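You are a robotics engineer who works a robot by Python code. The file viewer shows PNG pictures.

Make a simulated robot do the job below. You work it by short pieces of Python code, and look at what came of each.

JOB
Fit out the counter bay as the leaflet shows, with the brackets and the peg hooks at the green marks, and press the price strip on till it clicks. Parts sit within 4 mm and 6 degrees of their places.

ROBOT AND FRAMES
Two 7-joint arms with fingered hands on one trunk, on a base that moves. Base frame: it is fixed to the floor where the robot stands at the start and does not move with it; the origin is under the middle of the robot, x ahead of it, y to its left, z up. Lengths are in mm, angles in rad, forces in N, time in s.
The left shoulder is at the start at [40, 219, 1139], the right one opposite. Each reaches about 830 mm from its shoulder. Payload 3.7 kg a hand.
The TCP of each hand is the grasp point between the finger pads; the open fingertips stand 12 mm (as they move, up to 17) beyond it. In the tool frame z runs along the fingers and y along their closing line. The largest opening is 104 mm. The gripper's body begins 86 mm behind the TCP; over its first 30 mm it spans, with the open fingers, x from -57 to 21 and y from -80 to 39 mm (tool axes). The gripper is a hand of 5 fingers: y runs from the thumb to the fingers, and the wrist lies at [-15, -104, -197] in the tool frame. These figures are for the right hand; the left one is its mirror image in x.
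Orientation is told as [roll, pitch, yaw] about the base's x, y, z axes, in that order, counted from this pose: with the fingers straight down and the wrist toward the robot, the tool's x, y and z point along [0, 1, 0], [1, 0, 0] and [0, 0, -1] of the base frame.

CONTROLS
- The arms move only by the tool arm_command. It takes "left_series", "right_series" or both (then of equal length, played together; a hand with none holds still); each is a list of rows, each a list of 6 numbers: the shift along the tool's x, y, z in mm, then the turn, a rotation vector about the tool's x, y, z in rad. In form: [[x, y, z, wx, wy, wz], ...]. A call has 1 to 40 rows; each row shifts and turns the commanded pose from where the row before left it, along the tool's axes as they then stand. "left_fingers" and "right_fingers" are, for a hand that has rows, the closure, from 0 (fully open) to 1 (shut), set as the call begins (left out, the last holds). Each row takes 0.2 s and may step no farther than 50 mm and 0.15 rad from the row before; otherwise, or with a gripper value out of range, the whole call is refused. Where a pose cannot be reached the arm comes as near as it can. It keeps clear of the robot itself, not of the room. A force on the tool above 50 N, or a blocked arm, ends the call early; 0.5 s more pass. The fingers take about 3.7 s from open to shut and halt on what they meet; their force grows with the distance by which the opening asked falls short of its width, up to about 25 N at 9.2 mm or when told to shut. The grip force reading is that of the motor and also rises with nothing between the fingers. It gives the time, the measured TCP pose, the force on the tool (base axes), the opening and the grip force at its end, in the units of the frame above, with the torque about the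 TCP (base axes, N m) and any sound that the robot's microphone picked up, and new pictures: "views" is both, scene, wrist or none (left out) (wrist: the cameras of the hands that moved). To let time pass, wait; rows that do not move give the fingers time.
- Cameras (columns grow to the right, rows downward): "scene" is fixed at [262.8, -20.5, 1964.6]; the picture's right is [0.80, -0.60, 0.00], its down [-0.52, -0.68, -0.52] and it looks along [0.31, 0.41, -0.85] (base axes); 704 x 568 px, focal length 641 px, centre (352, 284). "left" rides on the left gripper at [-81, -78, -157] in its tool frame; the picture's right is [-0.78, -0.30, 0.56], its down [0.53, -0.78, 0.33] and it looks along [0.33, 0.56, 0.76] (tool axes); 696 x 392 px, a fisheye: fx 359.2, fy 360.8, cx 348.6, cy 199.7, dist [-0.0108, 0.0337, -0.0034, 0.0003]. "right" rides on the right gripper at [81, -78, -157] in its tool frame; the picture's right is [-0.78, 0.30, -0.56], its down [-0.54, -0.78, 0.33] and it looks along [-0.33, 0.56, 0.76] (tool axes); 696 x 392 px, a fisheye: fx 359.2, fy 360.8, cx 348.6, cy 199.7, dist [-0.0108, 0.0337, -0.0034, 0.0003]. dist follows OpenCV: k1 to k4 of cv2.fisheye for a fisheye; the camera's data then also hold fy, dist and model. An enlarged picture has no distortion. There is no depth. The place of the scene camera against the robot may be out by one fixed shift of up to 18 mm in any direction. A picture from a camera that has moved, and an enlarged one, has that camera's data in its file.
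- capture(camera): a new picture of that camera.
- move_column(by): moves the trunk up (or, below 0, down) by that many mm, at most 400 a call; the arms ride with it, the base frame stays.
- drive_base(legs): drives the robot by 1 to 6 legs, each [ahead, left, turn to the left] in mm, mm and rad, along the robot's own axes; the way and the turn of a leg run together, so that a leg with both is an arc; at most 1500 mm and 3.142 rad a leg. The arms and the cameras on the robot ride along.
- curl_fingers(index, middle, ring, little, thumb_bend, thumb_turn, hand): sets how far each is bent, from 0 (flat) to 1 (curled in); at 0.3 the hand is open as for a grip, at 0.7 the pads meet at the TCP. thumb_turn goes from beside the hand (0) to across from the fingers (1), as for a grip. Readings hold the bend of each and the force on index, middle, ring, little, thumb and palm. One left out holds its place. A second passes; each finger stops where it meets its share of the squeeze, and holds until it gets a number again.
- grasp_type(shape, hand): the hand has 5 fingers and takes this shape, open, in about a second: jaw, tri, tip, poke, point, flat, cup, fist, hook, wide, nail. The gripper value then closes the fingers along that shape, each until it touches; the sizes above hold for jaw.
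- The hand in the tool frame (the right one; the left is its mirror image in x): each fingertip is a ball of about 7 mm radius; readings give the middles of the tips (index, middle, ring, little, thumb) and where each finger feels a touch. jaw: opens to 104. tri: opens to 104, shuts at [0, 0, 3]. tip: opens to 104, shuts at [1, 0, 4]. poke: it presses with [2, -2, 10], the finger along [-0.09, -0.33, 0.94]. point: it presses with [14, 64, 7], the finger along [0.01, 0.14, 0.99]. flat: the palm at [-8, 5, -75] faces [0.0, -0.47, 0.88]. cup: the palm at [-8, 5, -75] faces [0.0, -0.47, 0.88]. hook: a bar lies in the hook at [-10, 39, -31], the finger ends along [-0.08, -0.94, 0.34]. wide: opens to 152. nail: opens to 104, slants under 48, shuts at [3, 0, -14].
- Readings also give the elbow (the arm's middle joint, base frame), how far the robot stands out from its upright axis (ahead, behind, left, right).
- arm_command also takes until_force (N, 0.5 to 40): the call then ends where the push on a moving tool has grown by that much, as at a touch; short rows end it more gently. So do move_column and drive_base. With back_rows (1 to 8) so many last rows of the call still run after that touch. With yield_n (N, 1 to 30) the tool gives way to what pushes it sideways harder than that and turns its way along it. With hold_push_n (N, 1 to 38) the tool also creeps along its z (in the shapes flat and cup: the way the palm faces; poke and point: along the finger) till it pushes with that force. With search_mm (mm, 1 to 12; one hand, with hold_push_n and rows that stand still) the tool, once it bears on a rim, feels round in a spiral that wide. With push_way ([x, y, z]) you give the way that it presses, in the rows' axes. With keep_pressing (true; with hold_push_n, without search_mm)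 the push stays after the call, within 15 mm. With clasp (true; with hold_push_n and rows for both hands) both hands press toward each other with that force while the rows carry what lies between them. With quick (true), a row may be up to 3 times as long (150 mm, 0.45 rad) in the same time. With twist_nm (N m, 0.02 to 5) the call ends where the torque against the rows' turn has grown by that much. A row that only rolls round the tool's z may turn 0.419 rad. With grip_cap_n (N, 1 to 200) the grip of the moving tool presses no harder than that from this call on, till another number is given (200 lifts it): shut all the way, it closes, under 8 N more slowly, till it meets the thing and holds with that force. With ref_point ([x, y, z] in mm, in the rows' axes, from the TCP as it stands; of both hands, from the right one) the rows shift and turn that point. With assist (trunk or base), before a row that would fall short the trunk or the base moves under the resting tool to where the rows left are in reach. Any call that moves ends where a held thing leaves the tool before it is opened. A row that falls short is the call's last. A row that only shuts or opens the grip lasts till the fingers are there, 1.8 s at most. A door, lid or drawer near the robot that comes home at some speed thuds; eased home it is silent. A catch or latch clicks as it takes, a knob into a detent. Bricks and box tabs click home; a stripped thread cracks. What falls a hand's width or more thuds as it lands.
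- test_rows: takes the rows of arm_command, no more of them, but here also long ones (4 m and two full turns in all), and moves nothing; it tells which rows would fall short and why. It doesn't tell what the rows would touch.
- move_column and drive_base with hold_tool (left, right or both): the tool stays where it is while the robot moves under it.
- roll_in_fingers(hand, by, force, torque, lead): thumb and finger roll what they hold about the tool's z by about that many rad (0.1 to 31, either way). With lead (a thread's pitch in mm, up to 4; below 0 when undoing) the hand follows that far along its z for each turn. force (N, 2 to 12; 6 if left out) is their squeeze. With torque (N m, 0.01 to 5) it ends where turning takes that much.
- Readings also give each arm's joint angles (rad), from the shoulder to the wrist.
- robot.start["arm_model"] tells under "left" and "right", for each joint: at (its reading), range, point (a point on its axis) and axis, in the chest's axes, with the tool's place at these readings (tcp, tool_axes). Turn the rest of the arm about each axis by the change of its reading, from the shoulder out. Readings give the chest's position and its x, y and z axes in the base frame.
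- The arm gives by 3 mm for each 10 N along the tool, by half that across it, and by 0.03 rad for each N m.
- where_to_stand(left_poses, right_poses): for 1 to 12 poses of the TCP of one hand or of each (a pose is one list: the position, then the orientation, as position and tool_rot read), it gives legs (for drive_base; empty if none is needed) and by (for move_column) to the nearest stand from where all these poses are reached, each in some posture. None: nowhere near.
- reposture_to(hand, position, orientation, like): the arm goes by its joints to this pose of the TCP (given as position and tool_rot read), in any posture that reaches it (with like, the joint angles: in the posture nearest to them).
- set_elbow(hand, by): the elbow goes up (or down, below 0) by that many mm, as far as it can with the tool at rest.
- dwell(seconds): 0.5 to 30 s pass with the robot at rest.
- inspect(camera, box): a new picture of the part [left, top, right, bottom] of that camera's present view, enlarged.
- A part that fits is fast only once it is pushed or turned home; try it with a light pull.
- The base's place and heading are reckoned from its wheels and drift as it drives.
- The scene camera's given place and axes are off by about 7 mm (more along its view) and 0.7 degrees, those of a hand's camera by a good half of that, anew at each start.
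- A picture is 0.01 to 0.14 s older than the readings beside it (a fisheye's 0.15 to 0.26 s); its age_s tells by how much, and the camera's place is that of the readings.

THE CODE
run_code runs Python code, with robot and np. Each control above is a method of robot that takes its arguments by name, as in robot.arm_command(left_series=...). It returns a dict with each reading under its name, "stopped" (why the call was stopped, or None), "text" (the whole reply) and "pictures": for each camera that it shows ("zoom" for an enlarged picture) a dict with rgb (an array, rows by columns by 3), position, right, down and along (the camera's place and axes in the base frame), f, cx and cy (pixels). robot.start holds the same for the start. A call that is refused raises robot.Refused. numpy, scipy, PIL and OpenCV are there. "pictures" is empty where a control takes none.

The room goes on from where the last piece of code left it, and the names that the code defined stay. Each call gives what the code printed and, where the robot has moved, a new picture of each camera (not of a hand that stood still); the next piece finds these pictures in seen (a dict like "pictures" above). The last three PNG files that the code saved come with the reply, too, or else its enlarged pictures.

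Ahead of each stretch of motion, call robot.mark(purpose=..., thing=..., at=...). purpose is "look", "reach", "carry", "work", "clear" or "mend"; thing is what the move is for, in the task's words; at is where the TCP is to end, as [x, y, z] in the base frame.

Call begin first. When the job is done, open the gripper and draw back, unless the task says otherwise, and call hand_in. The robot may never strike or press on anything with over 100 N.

Request:
begin()

```text
The code runs in /workdir/runs/start0.
time_s: 0.0
left_position: [305.6, 383.3, 1227.9]
left_tool_rot: [-0.001, -0.001, 0.0]
left_wrist_force: [1.3, -0.2, -0.3]
left_torque: [-0.03, 0.0, 0.01]
left_width: 103.7
left_finger_force: 0.1
left_shape: jaw
left_bend: [0.3, 0.3, 0.3, 0.3, 0.3, 0.97]
left_finger forces: [0.1, 0.0, 0.1, 0.1, 0.0, 0.0]
left_fingertips: [[-5.5, 58.4, 2.8], [11.4, 59.2, 3.8], [28.5, 59.9, 0.6], [43.1, 56.5, -18.9], [-0.3, -59.6, 2.0]]
left_joint angles: [0.524, 1.943, 0.318, 1.958, 1.981, -1.595, 0.475]
left_elbow: [-3.5, 513.5, 1255.5]
right_position: [357.4, 40.8, 1318.9]
right_tool_rot: [-0.001, 0.0, -0.001]
right_wrist_force: [0.6, 0.1, -0.2]
right_torque: [0.0, -0.02, 0.0]
right_width: 103.7
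right_finger_force: 0.0
right_shape: jaw
right_bend: [0.3, 0.3, 0.3, 0.3, 0.3, 0.97]
right_finger forces: [0.1, 0.0, 0.0, 0.0, 0.1, 0.0]
right_fingertips: [[5.2, 58.7, 2.6], [-10.4, 58.0, 4.0], [-28.1, 58.5, 0.2], [-42.9, 57.0, -19.3], [0.2, -59.2, 1.8]]
right_joint angles: [2.625, 0.148, -1.567, 1.374, -1.183, 1.709, -1.887]
right_elbow: [198.8, -247.0, 1415.2]
trunk travel left (down, up): [-376.0, 95.0]
robot x, y, heading: [-0.3, -1.4, 0.003]
stands out: [434.0, 360.0, 590.0, 304.0]
chest position: [-1.3, 3.4, 1138.7]
chest axes: [[1.0, 0.0, -0.0002], [0.0, 1.0, -0.002], [0.0002, 0.002, 1.0]]
at 0 s; pictures: scene, right, left
```

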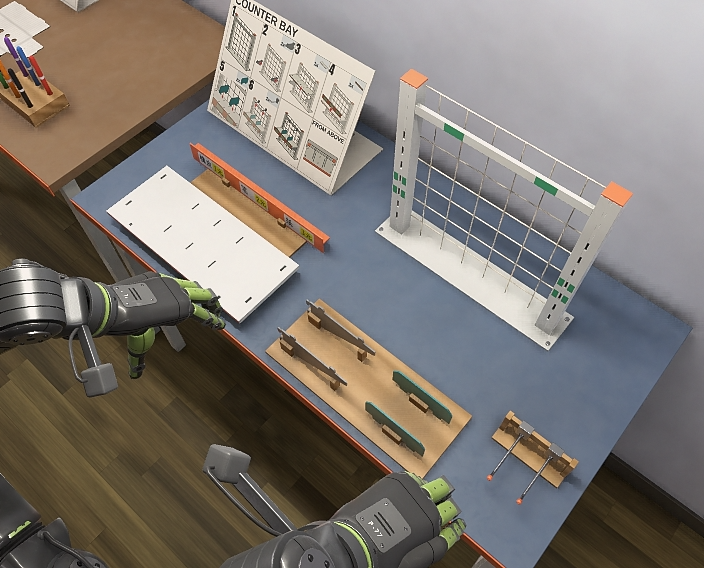

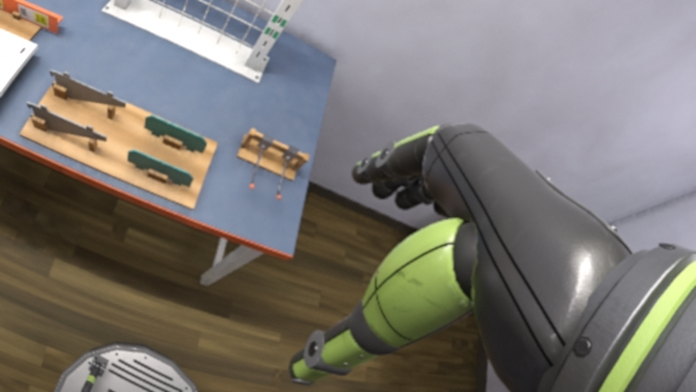

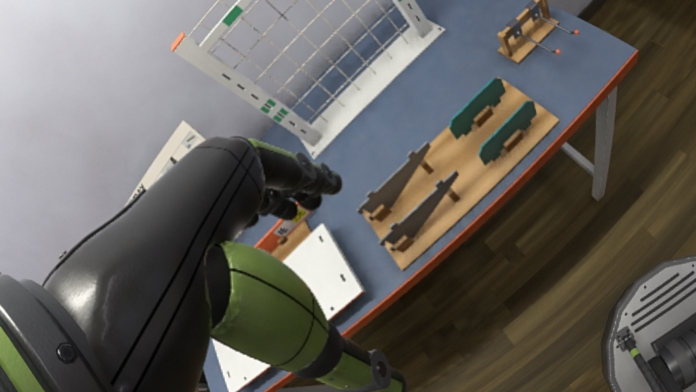

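```python
from PIL import Image
import json
print(robot.start.keys())
print(robot.start['arm_model'])
for k,v in robot.start['pictures'].items():
    print(k,{a:b for a,b in v.items() if a!='rgb'})
def zoom(cam,box,name=None):
    r=robot.inspect(camera=cam,box=box)
    p=r['pictures']['zoom']
    if name: Image.fromarray(p['rgb']).save(name)
    return p
p=zoom('scene',[200,0,390,200],'z1.png')
print({a:b for a,b in p.items() if a!='rgb'},p['rgb'].shape)
p=zoom('scene',[215,0,305,100],'z2.png')
p=zoom('scene',[280,35,375,140],'z3.png')
```

```text
dict_keys(['stopped', 'text', 'time_s', 'left_position', 'left_tool_rot', 'left_wrist_force', 'left_torque', 'left_width', 'left_finger_force', 'left_shape', 'left_bend', 'left_finger forces', 'left_fingertips', 'left_joint angles', 'left_elbow', 'right_position', 'right_tool_rot', 'right_wrist_force', 'right_torque', 'right_width', 'right_finger_force', 'right_shape', 'right_bend', 'right_finger forces', 'right_fingertips', 'right_joint angles', 'right_elbow', 'trunk travel left (down, up)', 'robot x, y, heading', 'stands out', 'chest position', 'chest axes', 'pictures', 'arm_model'])
{'left': {'at': [0.52342, 1.94308, 0.31817, 1.95861, 1.9813, -1.59506, 0.4749], 'range': [[-1.15192, 2.96706], [-0.40143, 2.56563], [-2.56563, 2.56563], [0.03491, 2.51327], [-2.86234, 2.86234], [-2.00713, 2.00713], [-3.00197, 3.00197]], 'point': [[39.8, 148.3, 0.9], [39.8, 216.9, 1.0], [22.5, 305.4, 31.2], [-4.4, 509.8, 116.1], [62.5, 483.2, 179.3], [201.0, 391.9, 289.4], [234.1, 392.0, 245.5]], 'axis': [[0.0, -1.0, -0.002], [0.866, -0.001, 0.5], [0.1819, -0.9309, -0.3169], [0.7133, 0.3467, -0.6091], [-0.6954, 0.4587, -0.5532], [-0.365, -0.8886, -0.278], [-0.602, -0.0025, 0.7985]], 'slides': [False, False, False, False, False, False, False], 'tcp':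 [305.5, 377.5, 92.2], 'tool_axes': [[-0.0001, 1.0, 0.003], [1.0, 0.0001, 0.0003], [0.0003, 0.003, -1.0]]}, 'right': {'at': [2.6255, 0.14818, -1.56713, 1.37305, -1.18333, 1.70868, -1.88653], 'range': [[-1.15192, 2.96706], [-0.40143, 2.56563], [-2.56563, 2.56563], [0.03491, 2.51327], [-2.86234, 2.86234], [-2.00713, 2.00713], [-3.00197, 3.00197]], 'point': [[39.8, -152.9, 0.3], [39.8, -221.4, 0.2], [86.2, -235.6, 82.0], [195.9, -249.0, 275.6], [220.6, -167.7, 319.9], [253.3, 19.5, 379.4], [286.3, 19.6, 335.4]], 'axis': [[0.0, -1.0, -0.002], [0.8699, 0.001, -0.4932], [0.4878, -0.1493, 0.8601], [-0.8701, -0.0045, 0.4928], [0.1642, 0.9402, 0.2985], [-0.759, 0.3137, -0.5706], [0.6015, 0.0024, -0.7988]], 'slides': [False, False, False, False, False, False, False], 'tcp': [357.7, 35.1, 182.1], 'tool_axes': [[0.0012, 1.0, 0.004], [1.0, -0.0012, -0.0004], [-0.0003, 0.004, -1.0]]}}
scene {'position': array([ 262.8,  -20.5, 1964.6]), 'right': array([ 0.7964, -0.6048,  0.    ]), 'down': array([-0.5167, -0.6804, -0.5197]), 'along': array([ 0.3143,  0.4139, -0.8543]), 'f': 640.8, 'cx': 352.0, 'cy': 284.0, 'age_s': 0.056}
right {'position': array([ 279.3,  121.3, 1476.5]), 'right': array([ 0.2957, -0.7767,  0.5562]), 'down': array([-0.7772, -0.5341, -0.3328]), 'along': array([ 0.5556, -0.3338, -0.7616]), 'f': 359.2, 'cx': 348.6, 'cy': 199.7, 'fy': 360.8, 'dist': array([-0.0108,  0.0337, -0.0034,  0.0003]), 'model': 'fisheye', 'age_s': 0.235}
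left {'position': array([ 228.7,  300. , 1385.9]), 'right': array([-0.2965, -0.7766, -0.5559]), 'down': array([-0.7776,  0.5343, -0.3317]), 'along': array([ 0.5545,  0.3338, -0.7622]), 'f': 359.2, 'cx': 348.6, 'cy': 199.7, 'fy': 360.8, 'dist': array([-0.0108,  0.0337, -0.0034,  0.0003]), 'model': 'fisheye', 'age_s': 0.222}
{'position': array([ 262.8,  -20.5, 1964.6]), 'right': array([ 0.7964, -0.6048,  0.    ]), 'down': array([-0.5167, -0.6804, -0.5197]), 'along': array([ 0.3143,  0.4139, -0.8543]), 'f': 1819.8, 'cx': 513.9, 'cy': 806.6, 'age_s': 0.056} (568, 704, 3)
at 0 s; pictures: z1.png, z2.png, z3.png
```

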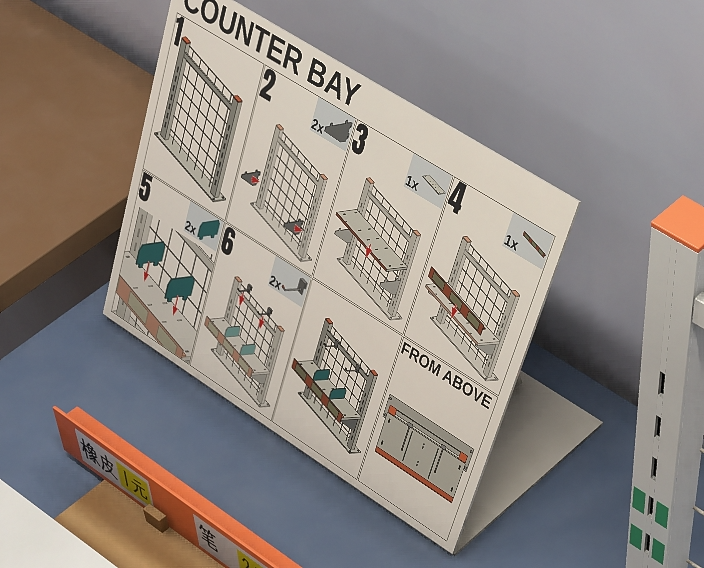

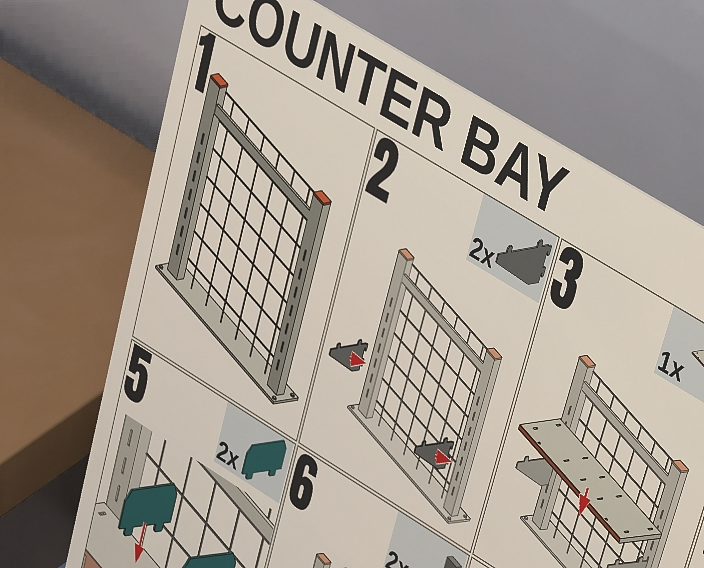

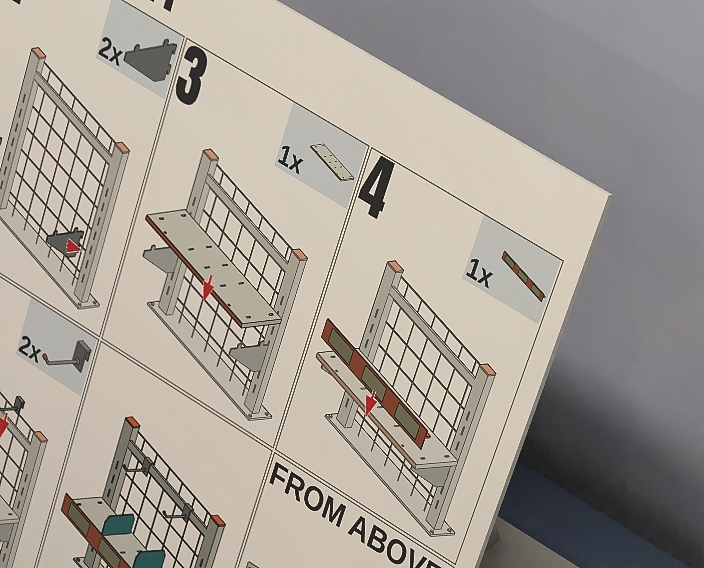

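```python
p=zoom('scene',[205,55,285,140],'z1.png')
p=zoom('scene',[265,95,350,190],'z2.png')
p=zoom('scene',[295,130,345,180],'z3.png')
```

```text
at 0 s; pictures: z1.png, z2.png, z3.png
```

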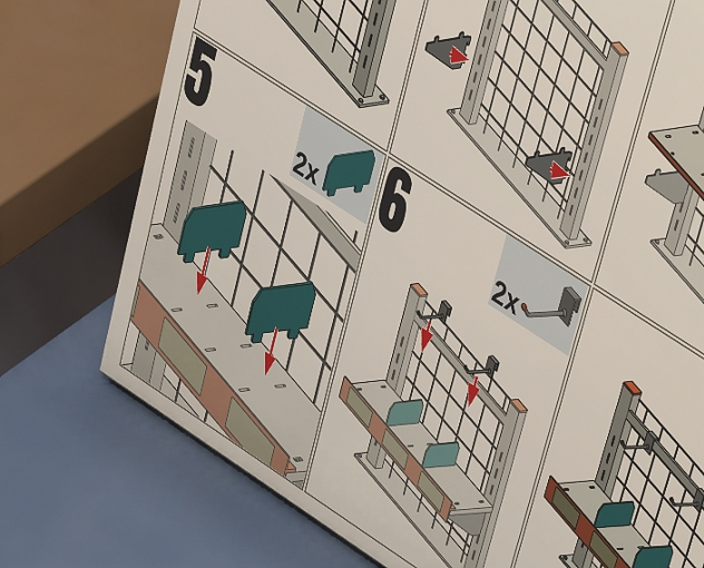

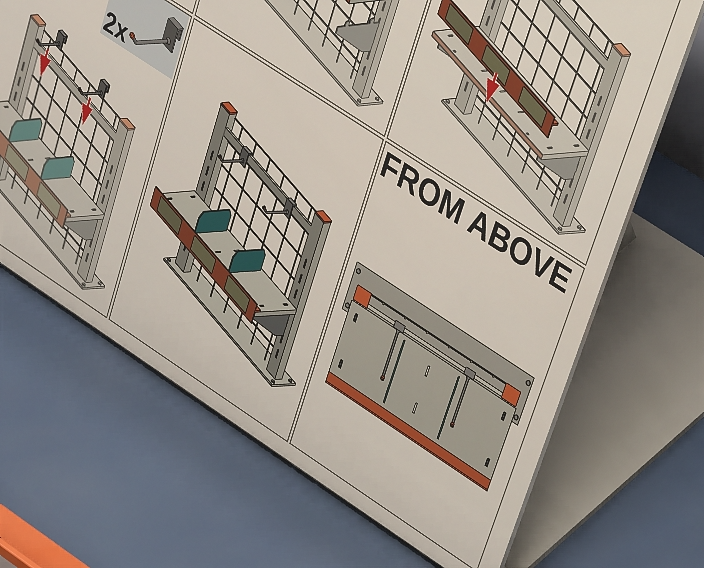

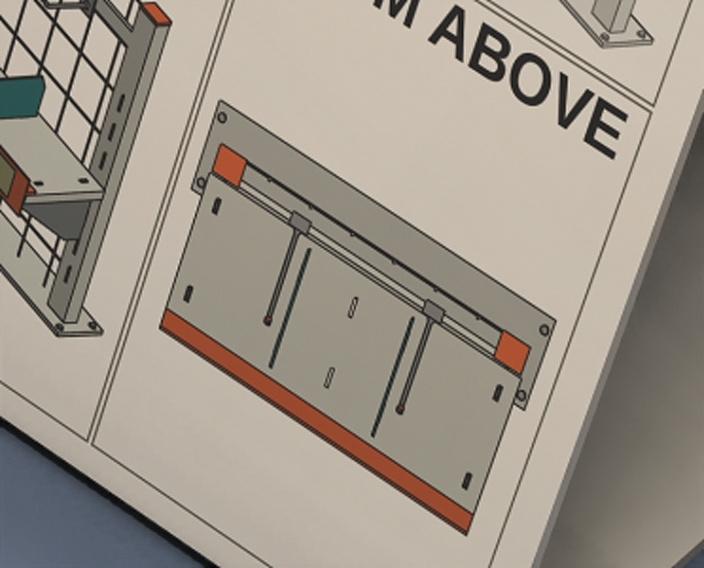

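```python
p=zoom('scene',[265,290,385,400],'z1.png')
p=zoom('scene',[355,360,475,470],'z2.png')
p=zoom('scene',[475,400,590,510],'z3.png')
```

```text
at 0 s; pictures: z1.png, z2.png, z3.png
```

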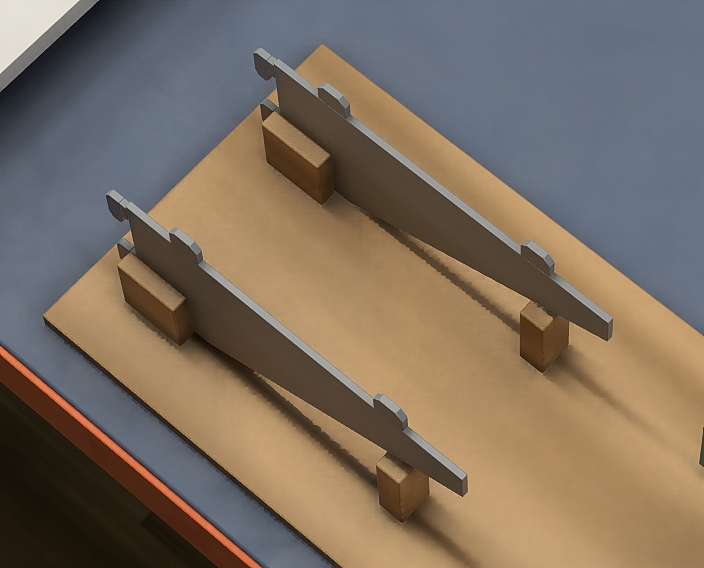

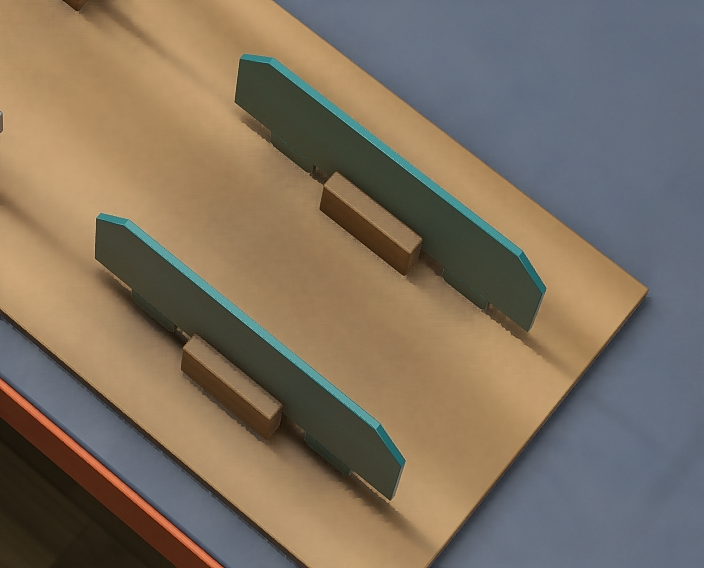

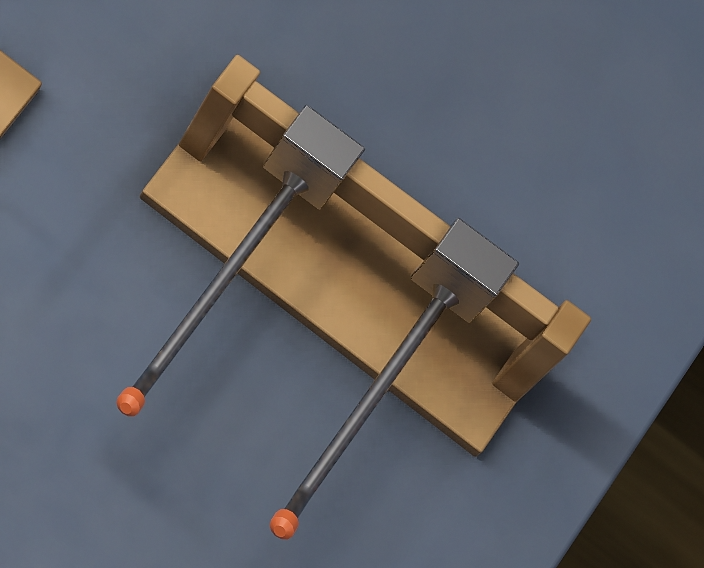

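```python
p=zoom('scene',[360,60,650,360],'z1.png')
p=zoom('scene',[100,130,340,330],'z2.png')
p=zoom('scene',[250,180,340,270],'z3.png')
```

```text
at 0 s; pictures: z1.png, z2.png, z3.png
```

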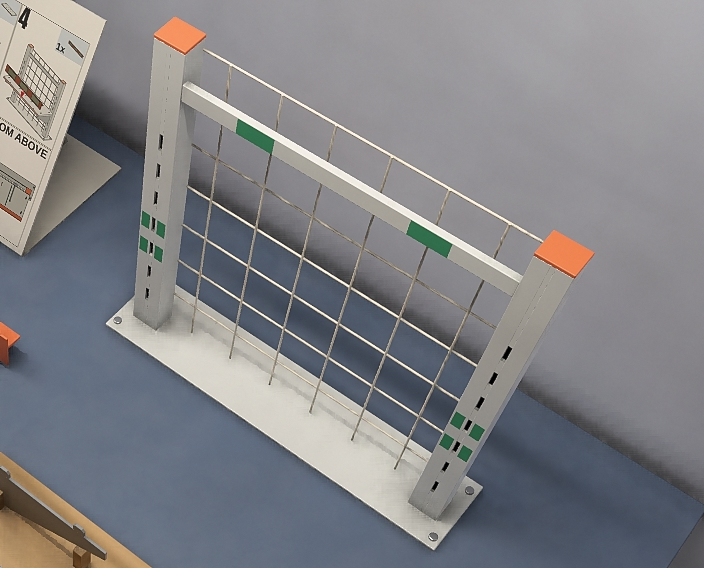

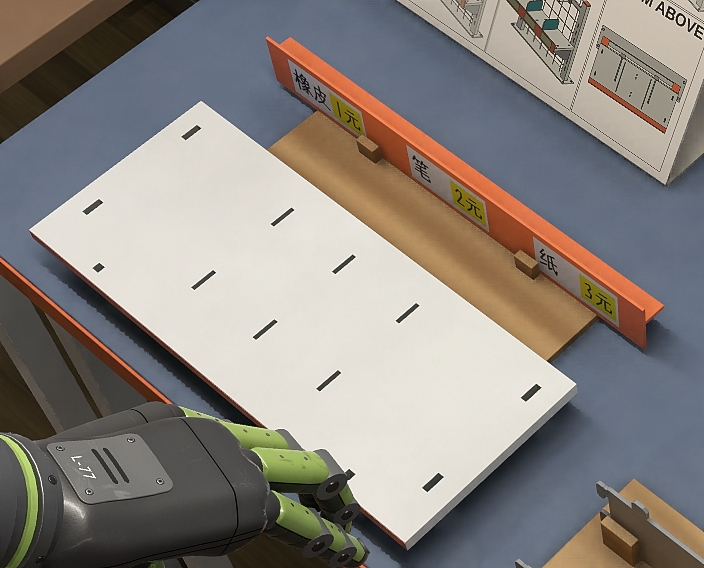

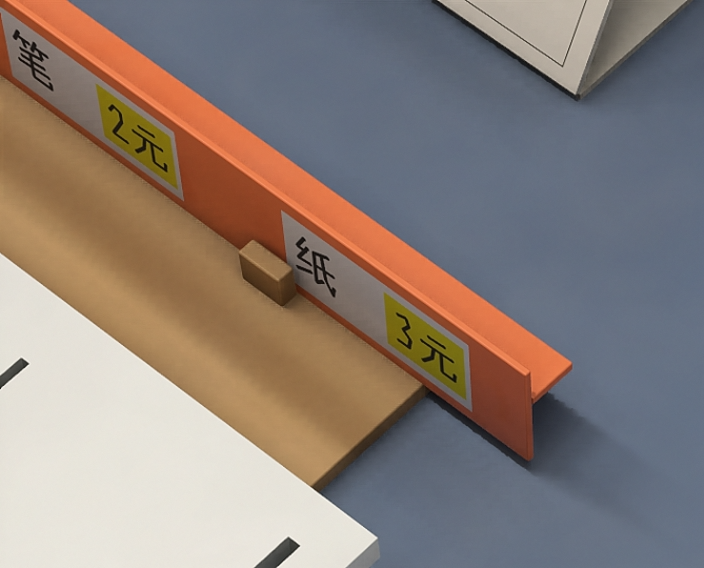

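```python
import cv2
from scipy.spatial.transform import Rotation as Rot
from scipy.optimize import least_squares
np.set_printoptions(precision=3,suppress=True,linewidth=160)
P={}
def Z(key,cam,box,name=None):
    p=zoom(cam,box,name or key+'.png'); p['cam']=cam; P[key]=p; return p
def info(p): return {a:b for a,b in p.items() if a!='rgb'}
print(info(Z('r_br','right',[10,55,150,165])))
print(info(Z('l_br','left',[345,130,485,275])))
print(info(Z('s_br','scene',[265,290,385,400])))
```

```text
{'position': array([ 279.3,  121.3, 1476.5]), 'right': array([ 0.296, -0.777,  0.556]), 'down': array([-0.777, -0.534, -0.333]), 'along': array([ 0.556, -0.334, -0.762]), 'f': 841.7, 'cx': 1217.0, 'cy': 652.1, 'age_s': 0.235, 'cam': 'right'}
{'position': array([ 228.7,  300. , 1385.9]), 'right': array([-0.296, -0.777, -0.556]), 'down': array([-0.778,  0.534, -0.332]), 'along': array([ 0.554,  0.334, -0.762]), 'f': 1622.8, 'cx': 27.1, 'cy': 334.1, 'age_s': 0.222, 'cam': 'left'}
{'position': array([ 262.8,  -20.5, 1964.6]), 'right': array([ 0.796, -0.605,  0.   ]), 'down': array([-0.517, -0.68 , -0.52 ]), 'along': array([ 0.314,  0.414, -0.854]), 'f': 3308.6, 'cx': 491.4, 'cy': -31.0, 'age_s': 0.056, 'cam': 'scene'}
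at 0 s; pictures: r_br.png, l_br.png, s_br.png
```

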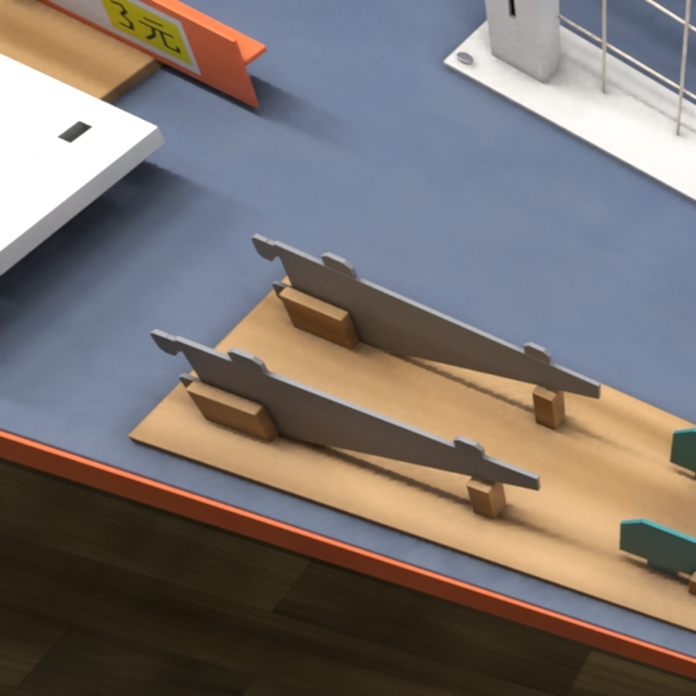

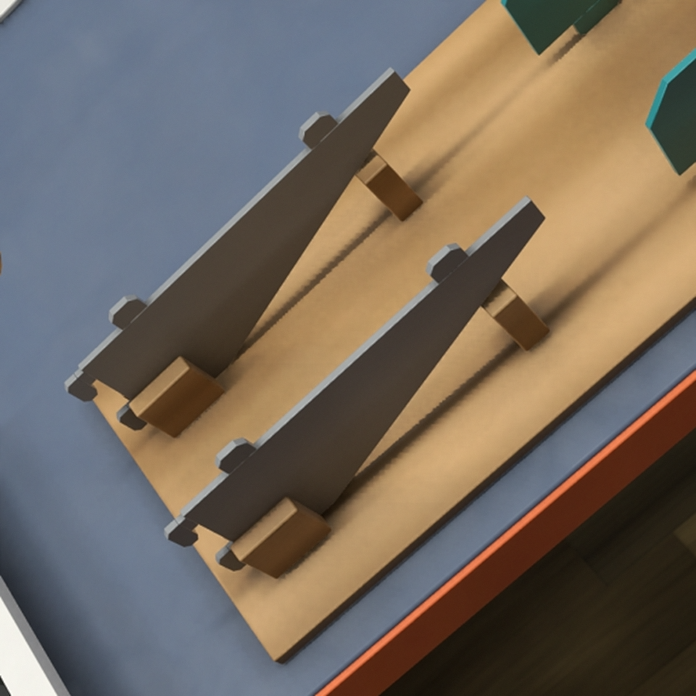

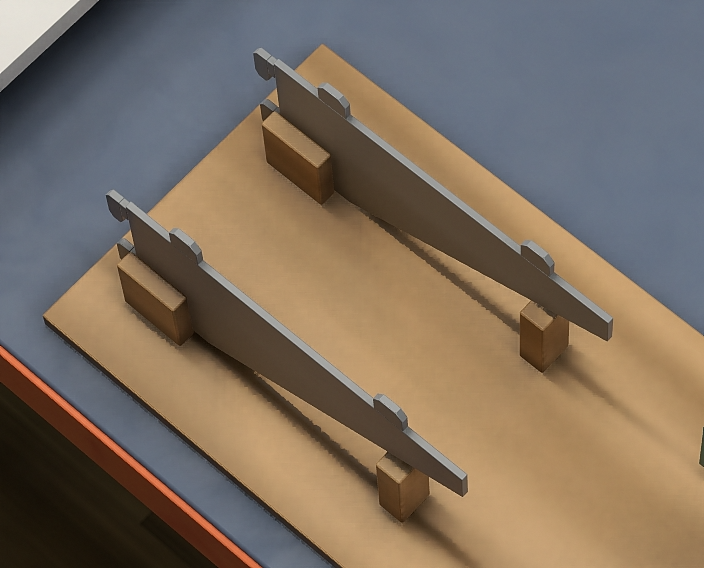

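```python
def ray(p,u,v):
    if p.get('model')=='fisheye':
        K=np.array([[p['f'],0,p['cx']],[0,p['fy'],p['cy']],[0,0,1]])
        q=cv2.fisheye.undistortPoints(np.array([[[u,v]]],float),K,np.array(p['dist'],float))[0,0]
        x,y=q
    else:
        x=(u-p['cx'])/p['f']; y=(v-p['cy'])/p['f']
    d=x*p['right']+y*p['down']+p['along']
    return np.array(p['position'],float),d/np.linalg.norm(d)
def proj(p,X):
    X=np.atleast_2d(np.array(X,float))-p['position']
    c=np.stack([X@p['right'],X@p['down'],X@p['along']],1)
    if p.get('model')=='fisheye':
        r=np.hypot(c[:,0],c[:,1]); th=np.arctan2(r,c[:,2]); k=p['dist']
        td=th*(1+k[0]*th**2+k[1]*th**4+k[2]*th**6+k[3]*th**8)
        return np.stack([p['cx']+p['f']*td*c[:,0]/r,p['cy']+p['fy']*td*c[:,1]/r],1)
    return np.stack([p['cx']+p['f']*c[:,0]/c[:,2],p['cy']+p['f']*c[:,1]/c[:,2]],1)
def tri(obs):
    A=np.zeros((3,3));b=np.zeros(3);rs=[]
    for p,u,v in obs:
        if isinstance(p,str): p=P[p]
        o,d=ray(p,u,v); M=np.eye(3)-np.outer(d,d); A+=M;b+=M@o; rs.append((o,M))
    X=np.linalg.solve(A,b)
    return X,np.array([np.linalg.norm(M@(X-o)) for o,M in rs])
def onz(p,u,v,z):
    if isinstance(p,str): p=P[p]
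    o,d=ray(p,u,v); return o+d*(z-o[2])/d[2]
print(tri([('r_br',130,436),('l_br',277,660),('s_br',44,316)]))
print(tri([('r_br',538,479),('l_br',530,198),('s_br',463,477)]))
print(tri([('r_br',599,386),('l_br',393,70),('s_br',609,322)]))
Z('r_bay','right',[90,0,310,100]);Z('l_bay','left',[160,0,450,170]);Z('s_bay','scene',[360,60,650,360]);
```

```text
(array([455.424, 509.481, 809.314]), array([3.363, 7.182, 8.556]))
(array([520.819, 330.641, 894.409]), array([4.346, 6.727, 9.207]))
(array([598.807, 347.473, 891.572]), array([3.755, 6.647, 8.955]))
at 0 s; pictures: r_bay.png, l_bay.png, s_bay.png
```

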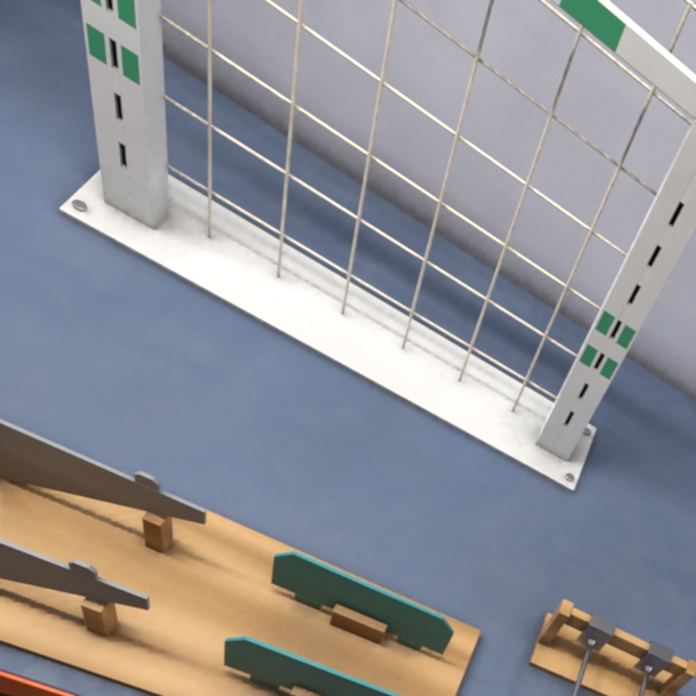

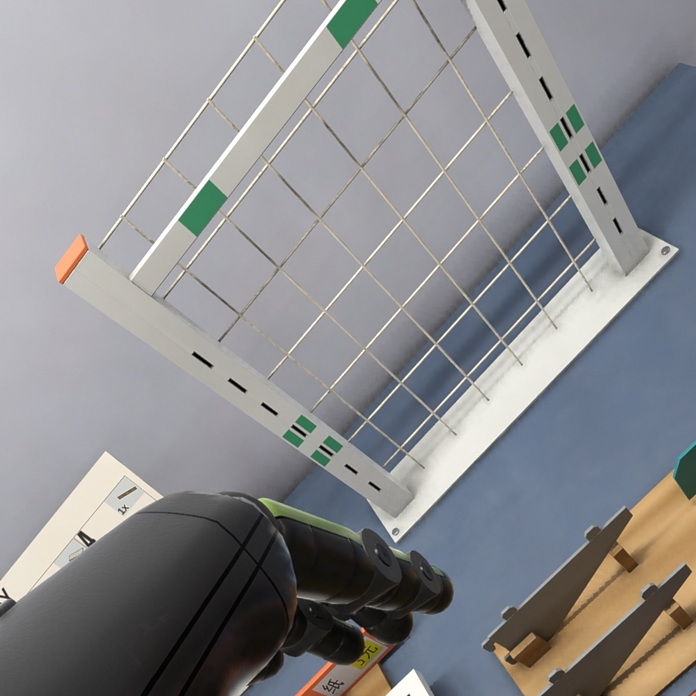

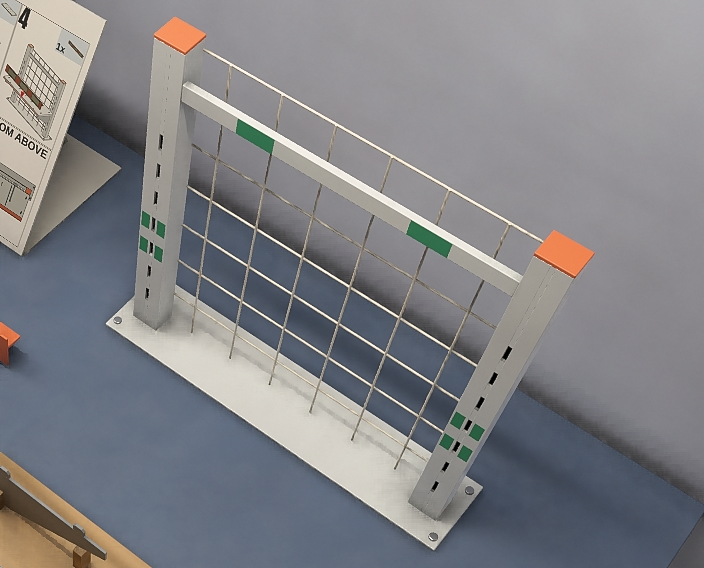

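```python
Z('s_ul','scene',[355,130,450,245]);Z('r_ul','right',[95,0,165,45]);Z('l_ul','left',[240,85,335,165]);
```

```text
at 0 s; pictures: s_ul.png, r_ul.png, l_ul.png
```

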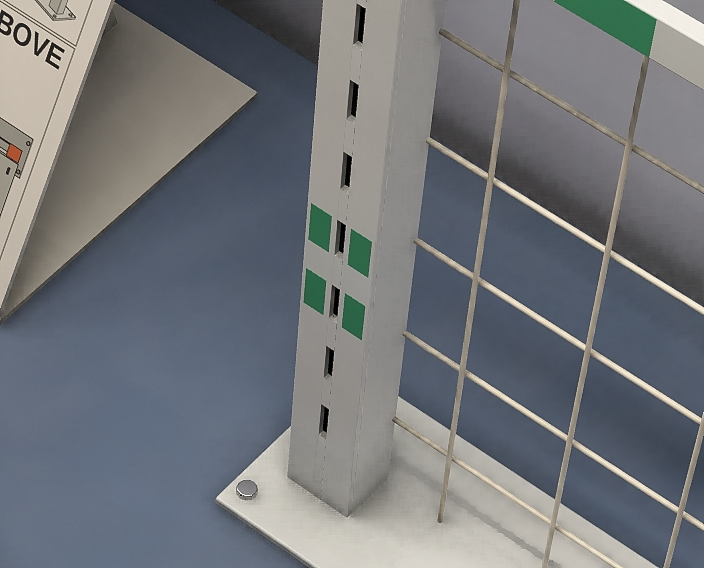

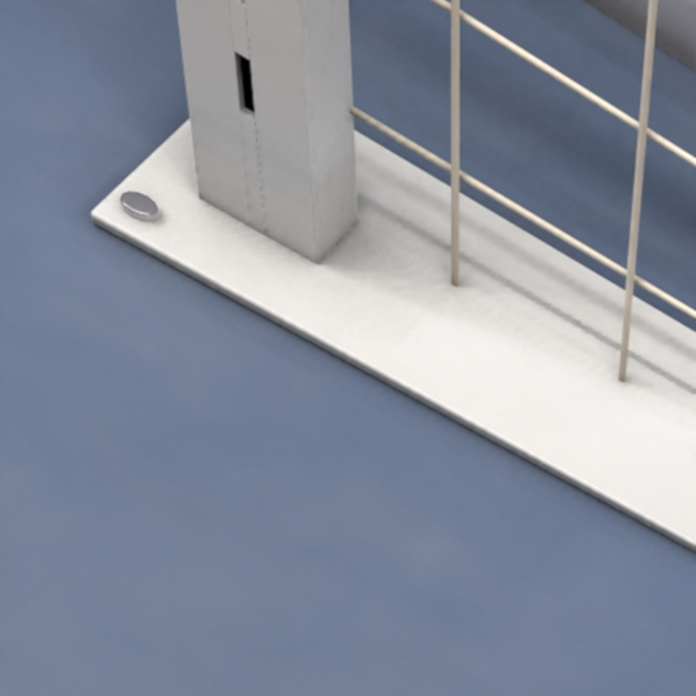

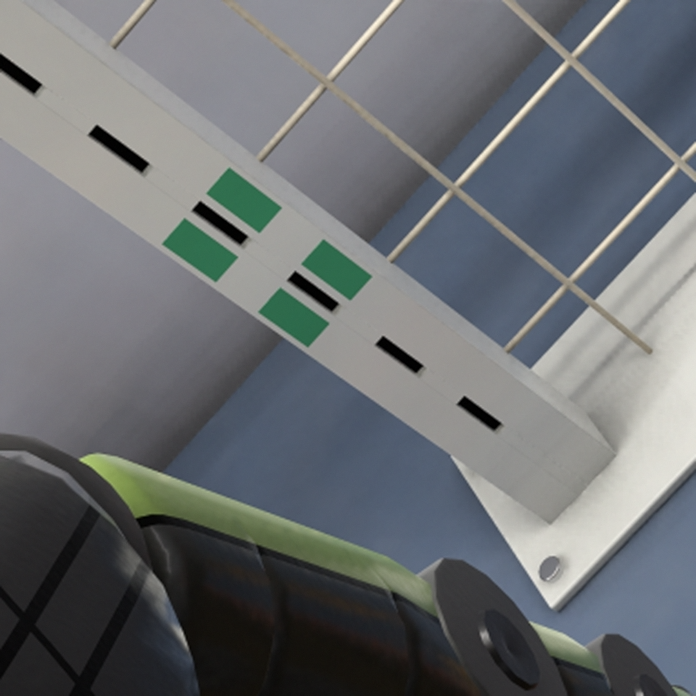

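```python
Z('s_ur','scene',[510,235,620,355]);Z('r_ur','right',[235,0,305,88]);Z('l_ur','left',[385,0,455,55]);
```

```text
at 0 s; pictures: s_ur.png, r_ur.png, l_ur.png
```

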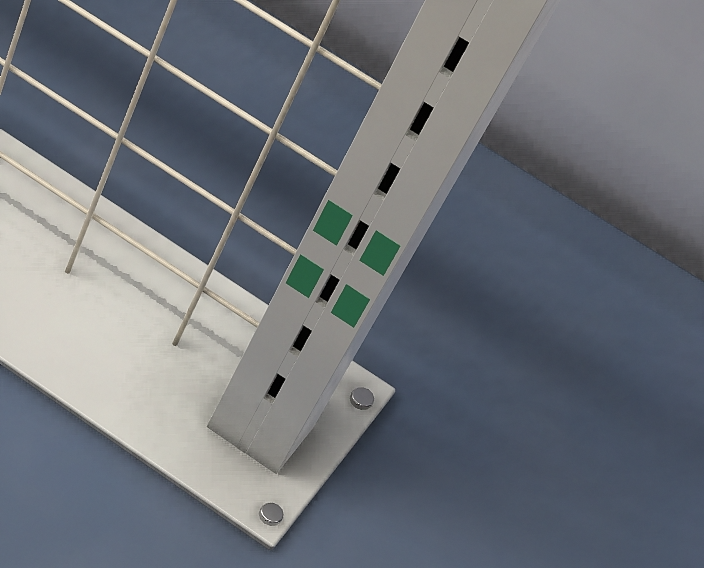

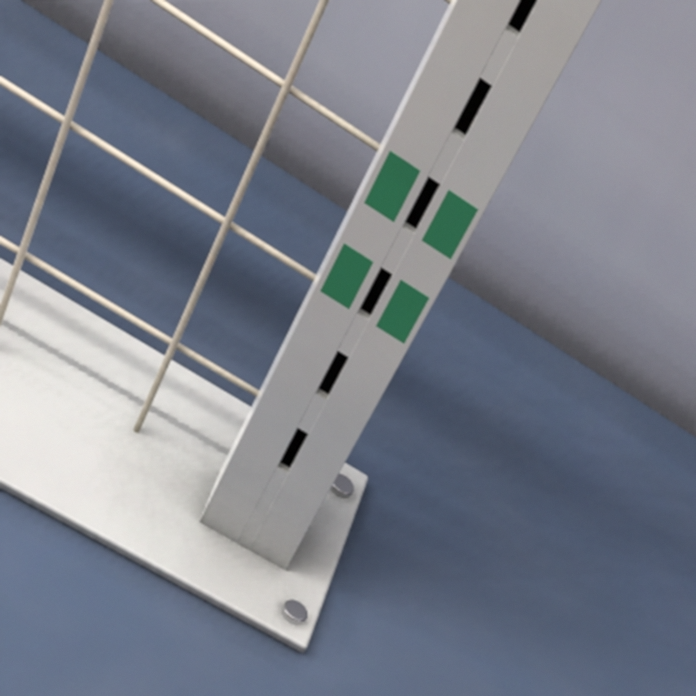

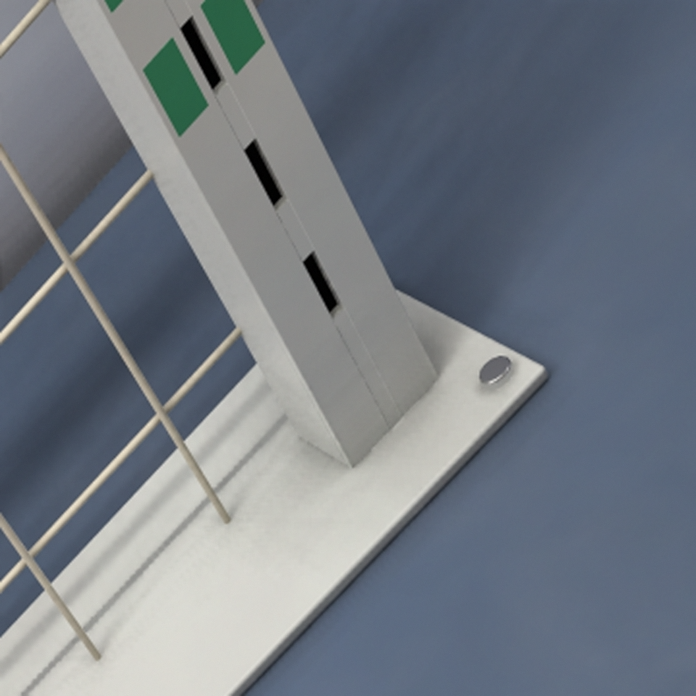

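```python
Z('s_hk','scene',[475,400,590,510]);Z('r_hk','right',[230,120,315,205]);Z('l_hk','left',[490,0,590,70]);
```

```text
at 0 s; pictures: s_hk.png, r_hk.png, l_hk.png
```

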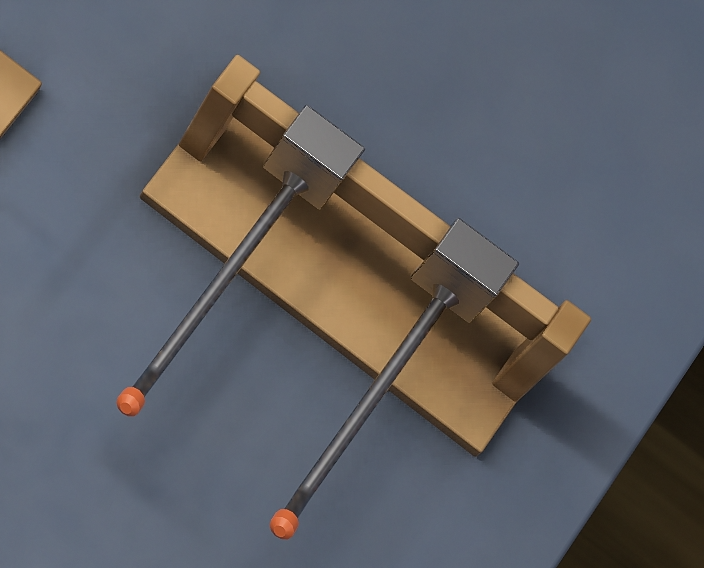

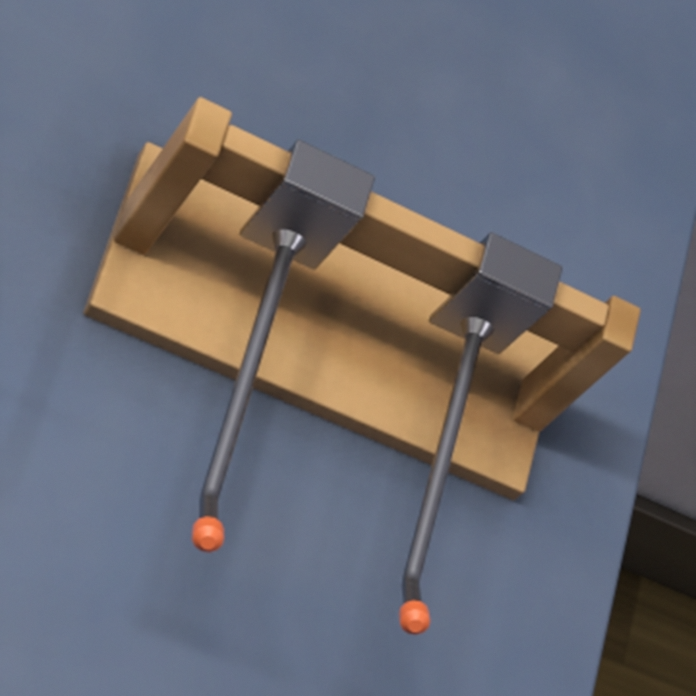

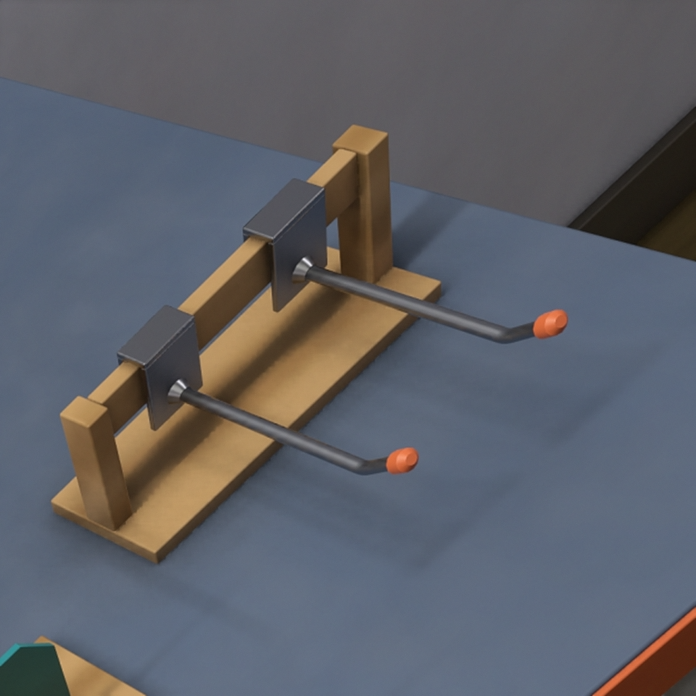

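```python
Z('s_dv','scene',[355,360,480,485]);Z('r_dv','right',[120,105,225,215]);Z('l_dv','left',[445,70,565,175]);
```

```text
at 0 s; pictures: s_dv.png, r_dv.png, l_dv.png
```

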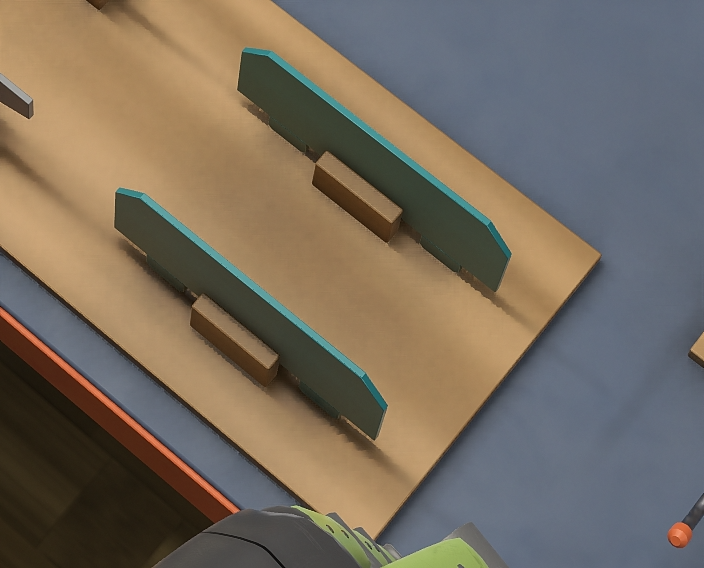

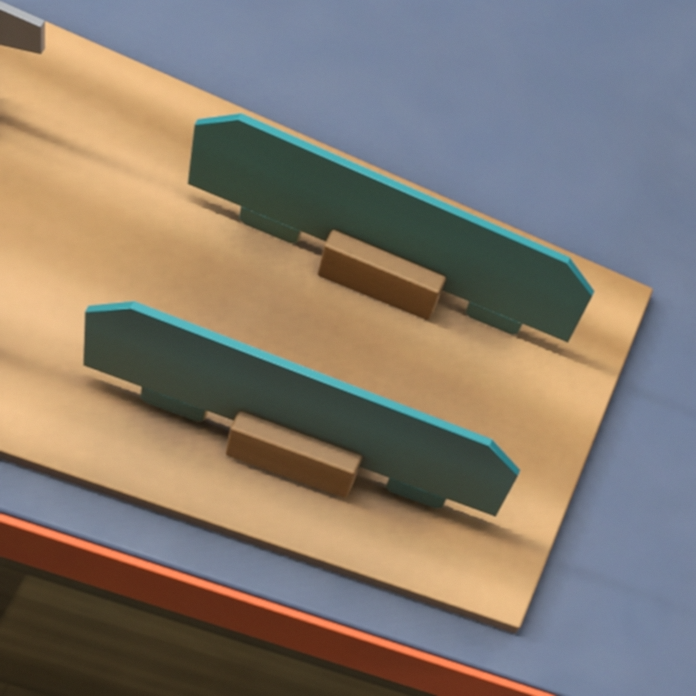

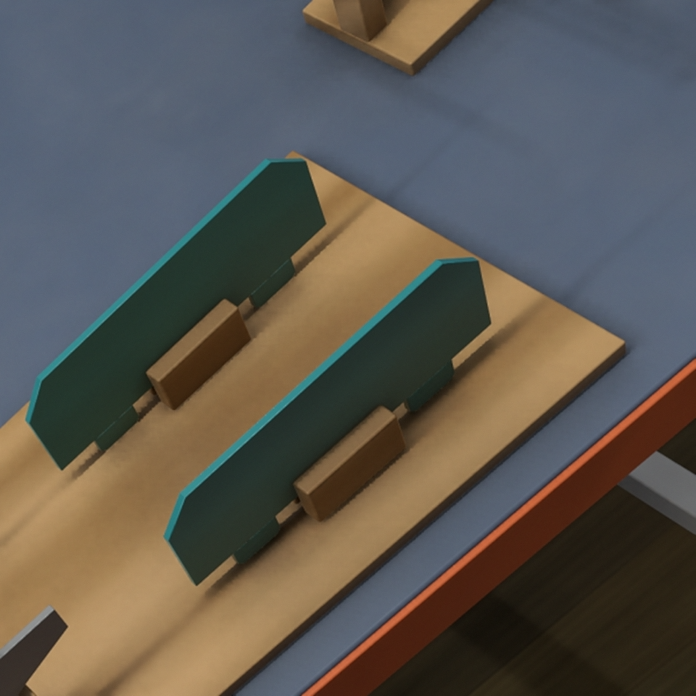

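```python
from scipy import ndimage as ndi
def blobs(key,kind='green',minA=30):
    im=P[key]['rgb'].astype(float); R,G,B=im[...,0],im[...,1],im[...,2]
    if kind=='green': m=(G>R*1.35)&(G>B*1.15)&(G>50)
    if kind=='orange': m=(R>G*1.5)&(R>B*1.8)&(R>90)
    l,n=ndi.label(m); out=[]
    for i in range(1,n+1):
        yy,xx=np.nonzero(l==i)
        if len(xx)>=minA and xx.min()>0 and yy.min()>0 and xx.max()<im.shape[1]-1 and yy.max()<im.shape[0]-1: out.append((round(xx.mean()+.5,2),round(yy.mean()+.5,2),len(xx)))
    return out
for k in ['s_ul','l_ul','s_ur','r_ur','l_ur','r_bay','l_bay']: print(k,[tuple(map(float,b)) for b in blobs(k)])
for k in ['s_hk','l_hk','r_hk']: print(k,[tuple(map(float,b)) for b in blobs(k,'orange')])
def crop(key,box,s=4,name='c.png',pts=None,grid=20):
    im=P[key]['rgb'] if isinstance(key,str) else key['rgb']
    l,t,r,b=box
    c=cv2.resize(np.ascontiguousarray(im[t:b,l:r]),None,fx=s,fy=s,interpolation=cv2.INTER_CUBIC)
    if grid:
        for x in range((l//grid+1)*grid,r,grid):
            cv2.line(c,(int((x-l)*s),0),(int((x-l)*s),8),(255,255,0),1);cv2.putText(c,str(x),(int((x-l)*s)-12,20),0,0.35,(255,255,0),1)
        for y in range((t//grid+1)*grid,b,grid):
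            cv2.line(c,(0,int((y-t)*s)),(8,int((y-t)*s)),(255,255,0),1);cv2.putText(c,str(y),(10,int((y-t)*s)+4),0,0.35,(255,255,0),1)
    if pts is not None:
        for u,v in pts: cv2.drawMarker(c,(int(round((u-l)*s-.5)),int(round((v-t)*s-.5))),(255,0,0),cv2.MARKER_CROSS,7,1)
    Image.fromarray(c).save(name)
```

```text
s_ul [(319.96, 227.7, 769.0), (359.6, 253.1, 781.0), (314.78, 291.51, 706.0), (353.37, 316.69, 723.0)]
l_ul [(244.05, 200.41, 2245.0), (200.0, 250.37, 2206.0), (336.68, 270.02, 1990.0), (293.87, 317.58, 1959.0)]
s_ur [(332.7, 222.83, 960.0), (379.88, 253.15, 979.0), (304.62, 276.22, 881.0), (350.27, 306.0, 899.0)]
r_ur [(392.19, 186.52, 1987.0), (449.89, 224.63, 1909.0), (346.77, 276.37, 1732.0), (402.62, 311.71, 1672.0)]
l_ur [(175.81, 87.24, 3129.0)]
r_bay [(96.66, 43.9, 455.0), (130.54, 65.3, 431.0), (605.27, 323.17, 221.0), (626.04, 337.03, 214.0), (588.7, 355.83, 192.0), (608.92, 368.52, 185.0), (311.14, 572.45, 719.0), (383.86, 603.6, 1067.0)]
l_bay [(575.16, 118.82, 254.0), (558.88, 137.18, 248.0), (593.45, 155.06, 219.0), (577.79, 172.34, 212.0), (203.01, 208.53, 1258.0), (305.97, 424.1, 173.0), (293.08, 438.58, 171.0), (333.05, 444.39, 152.0), (320.45, 458.12, 150.0)]
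s_hk [(130.93, 401.43, 591.0), (284.36, 524.0, 624.0)]
l_hk [(550.06, 324.17, 694.0), (401.93, 460.76, 619.0)]
r_hk [(208.19, 533.77, 865.0), (414.61, 616.82, 791.0)]
at 0 s; pictures: none, as the robot has not moved
```

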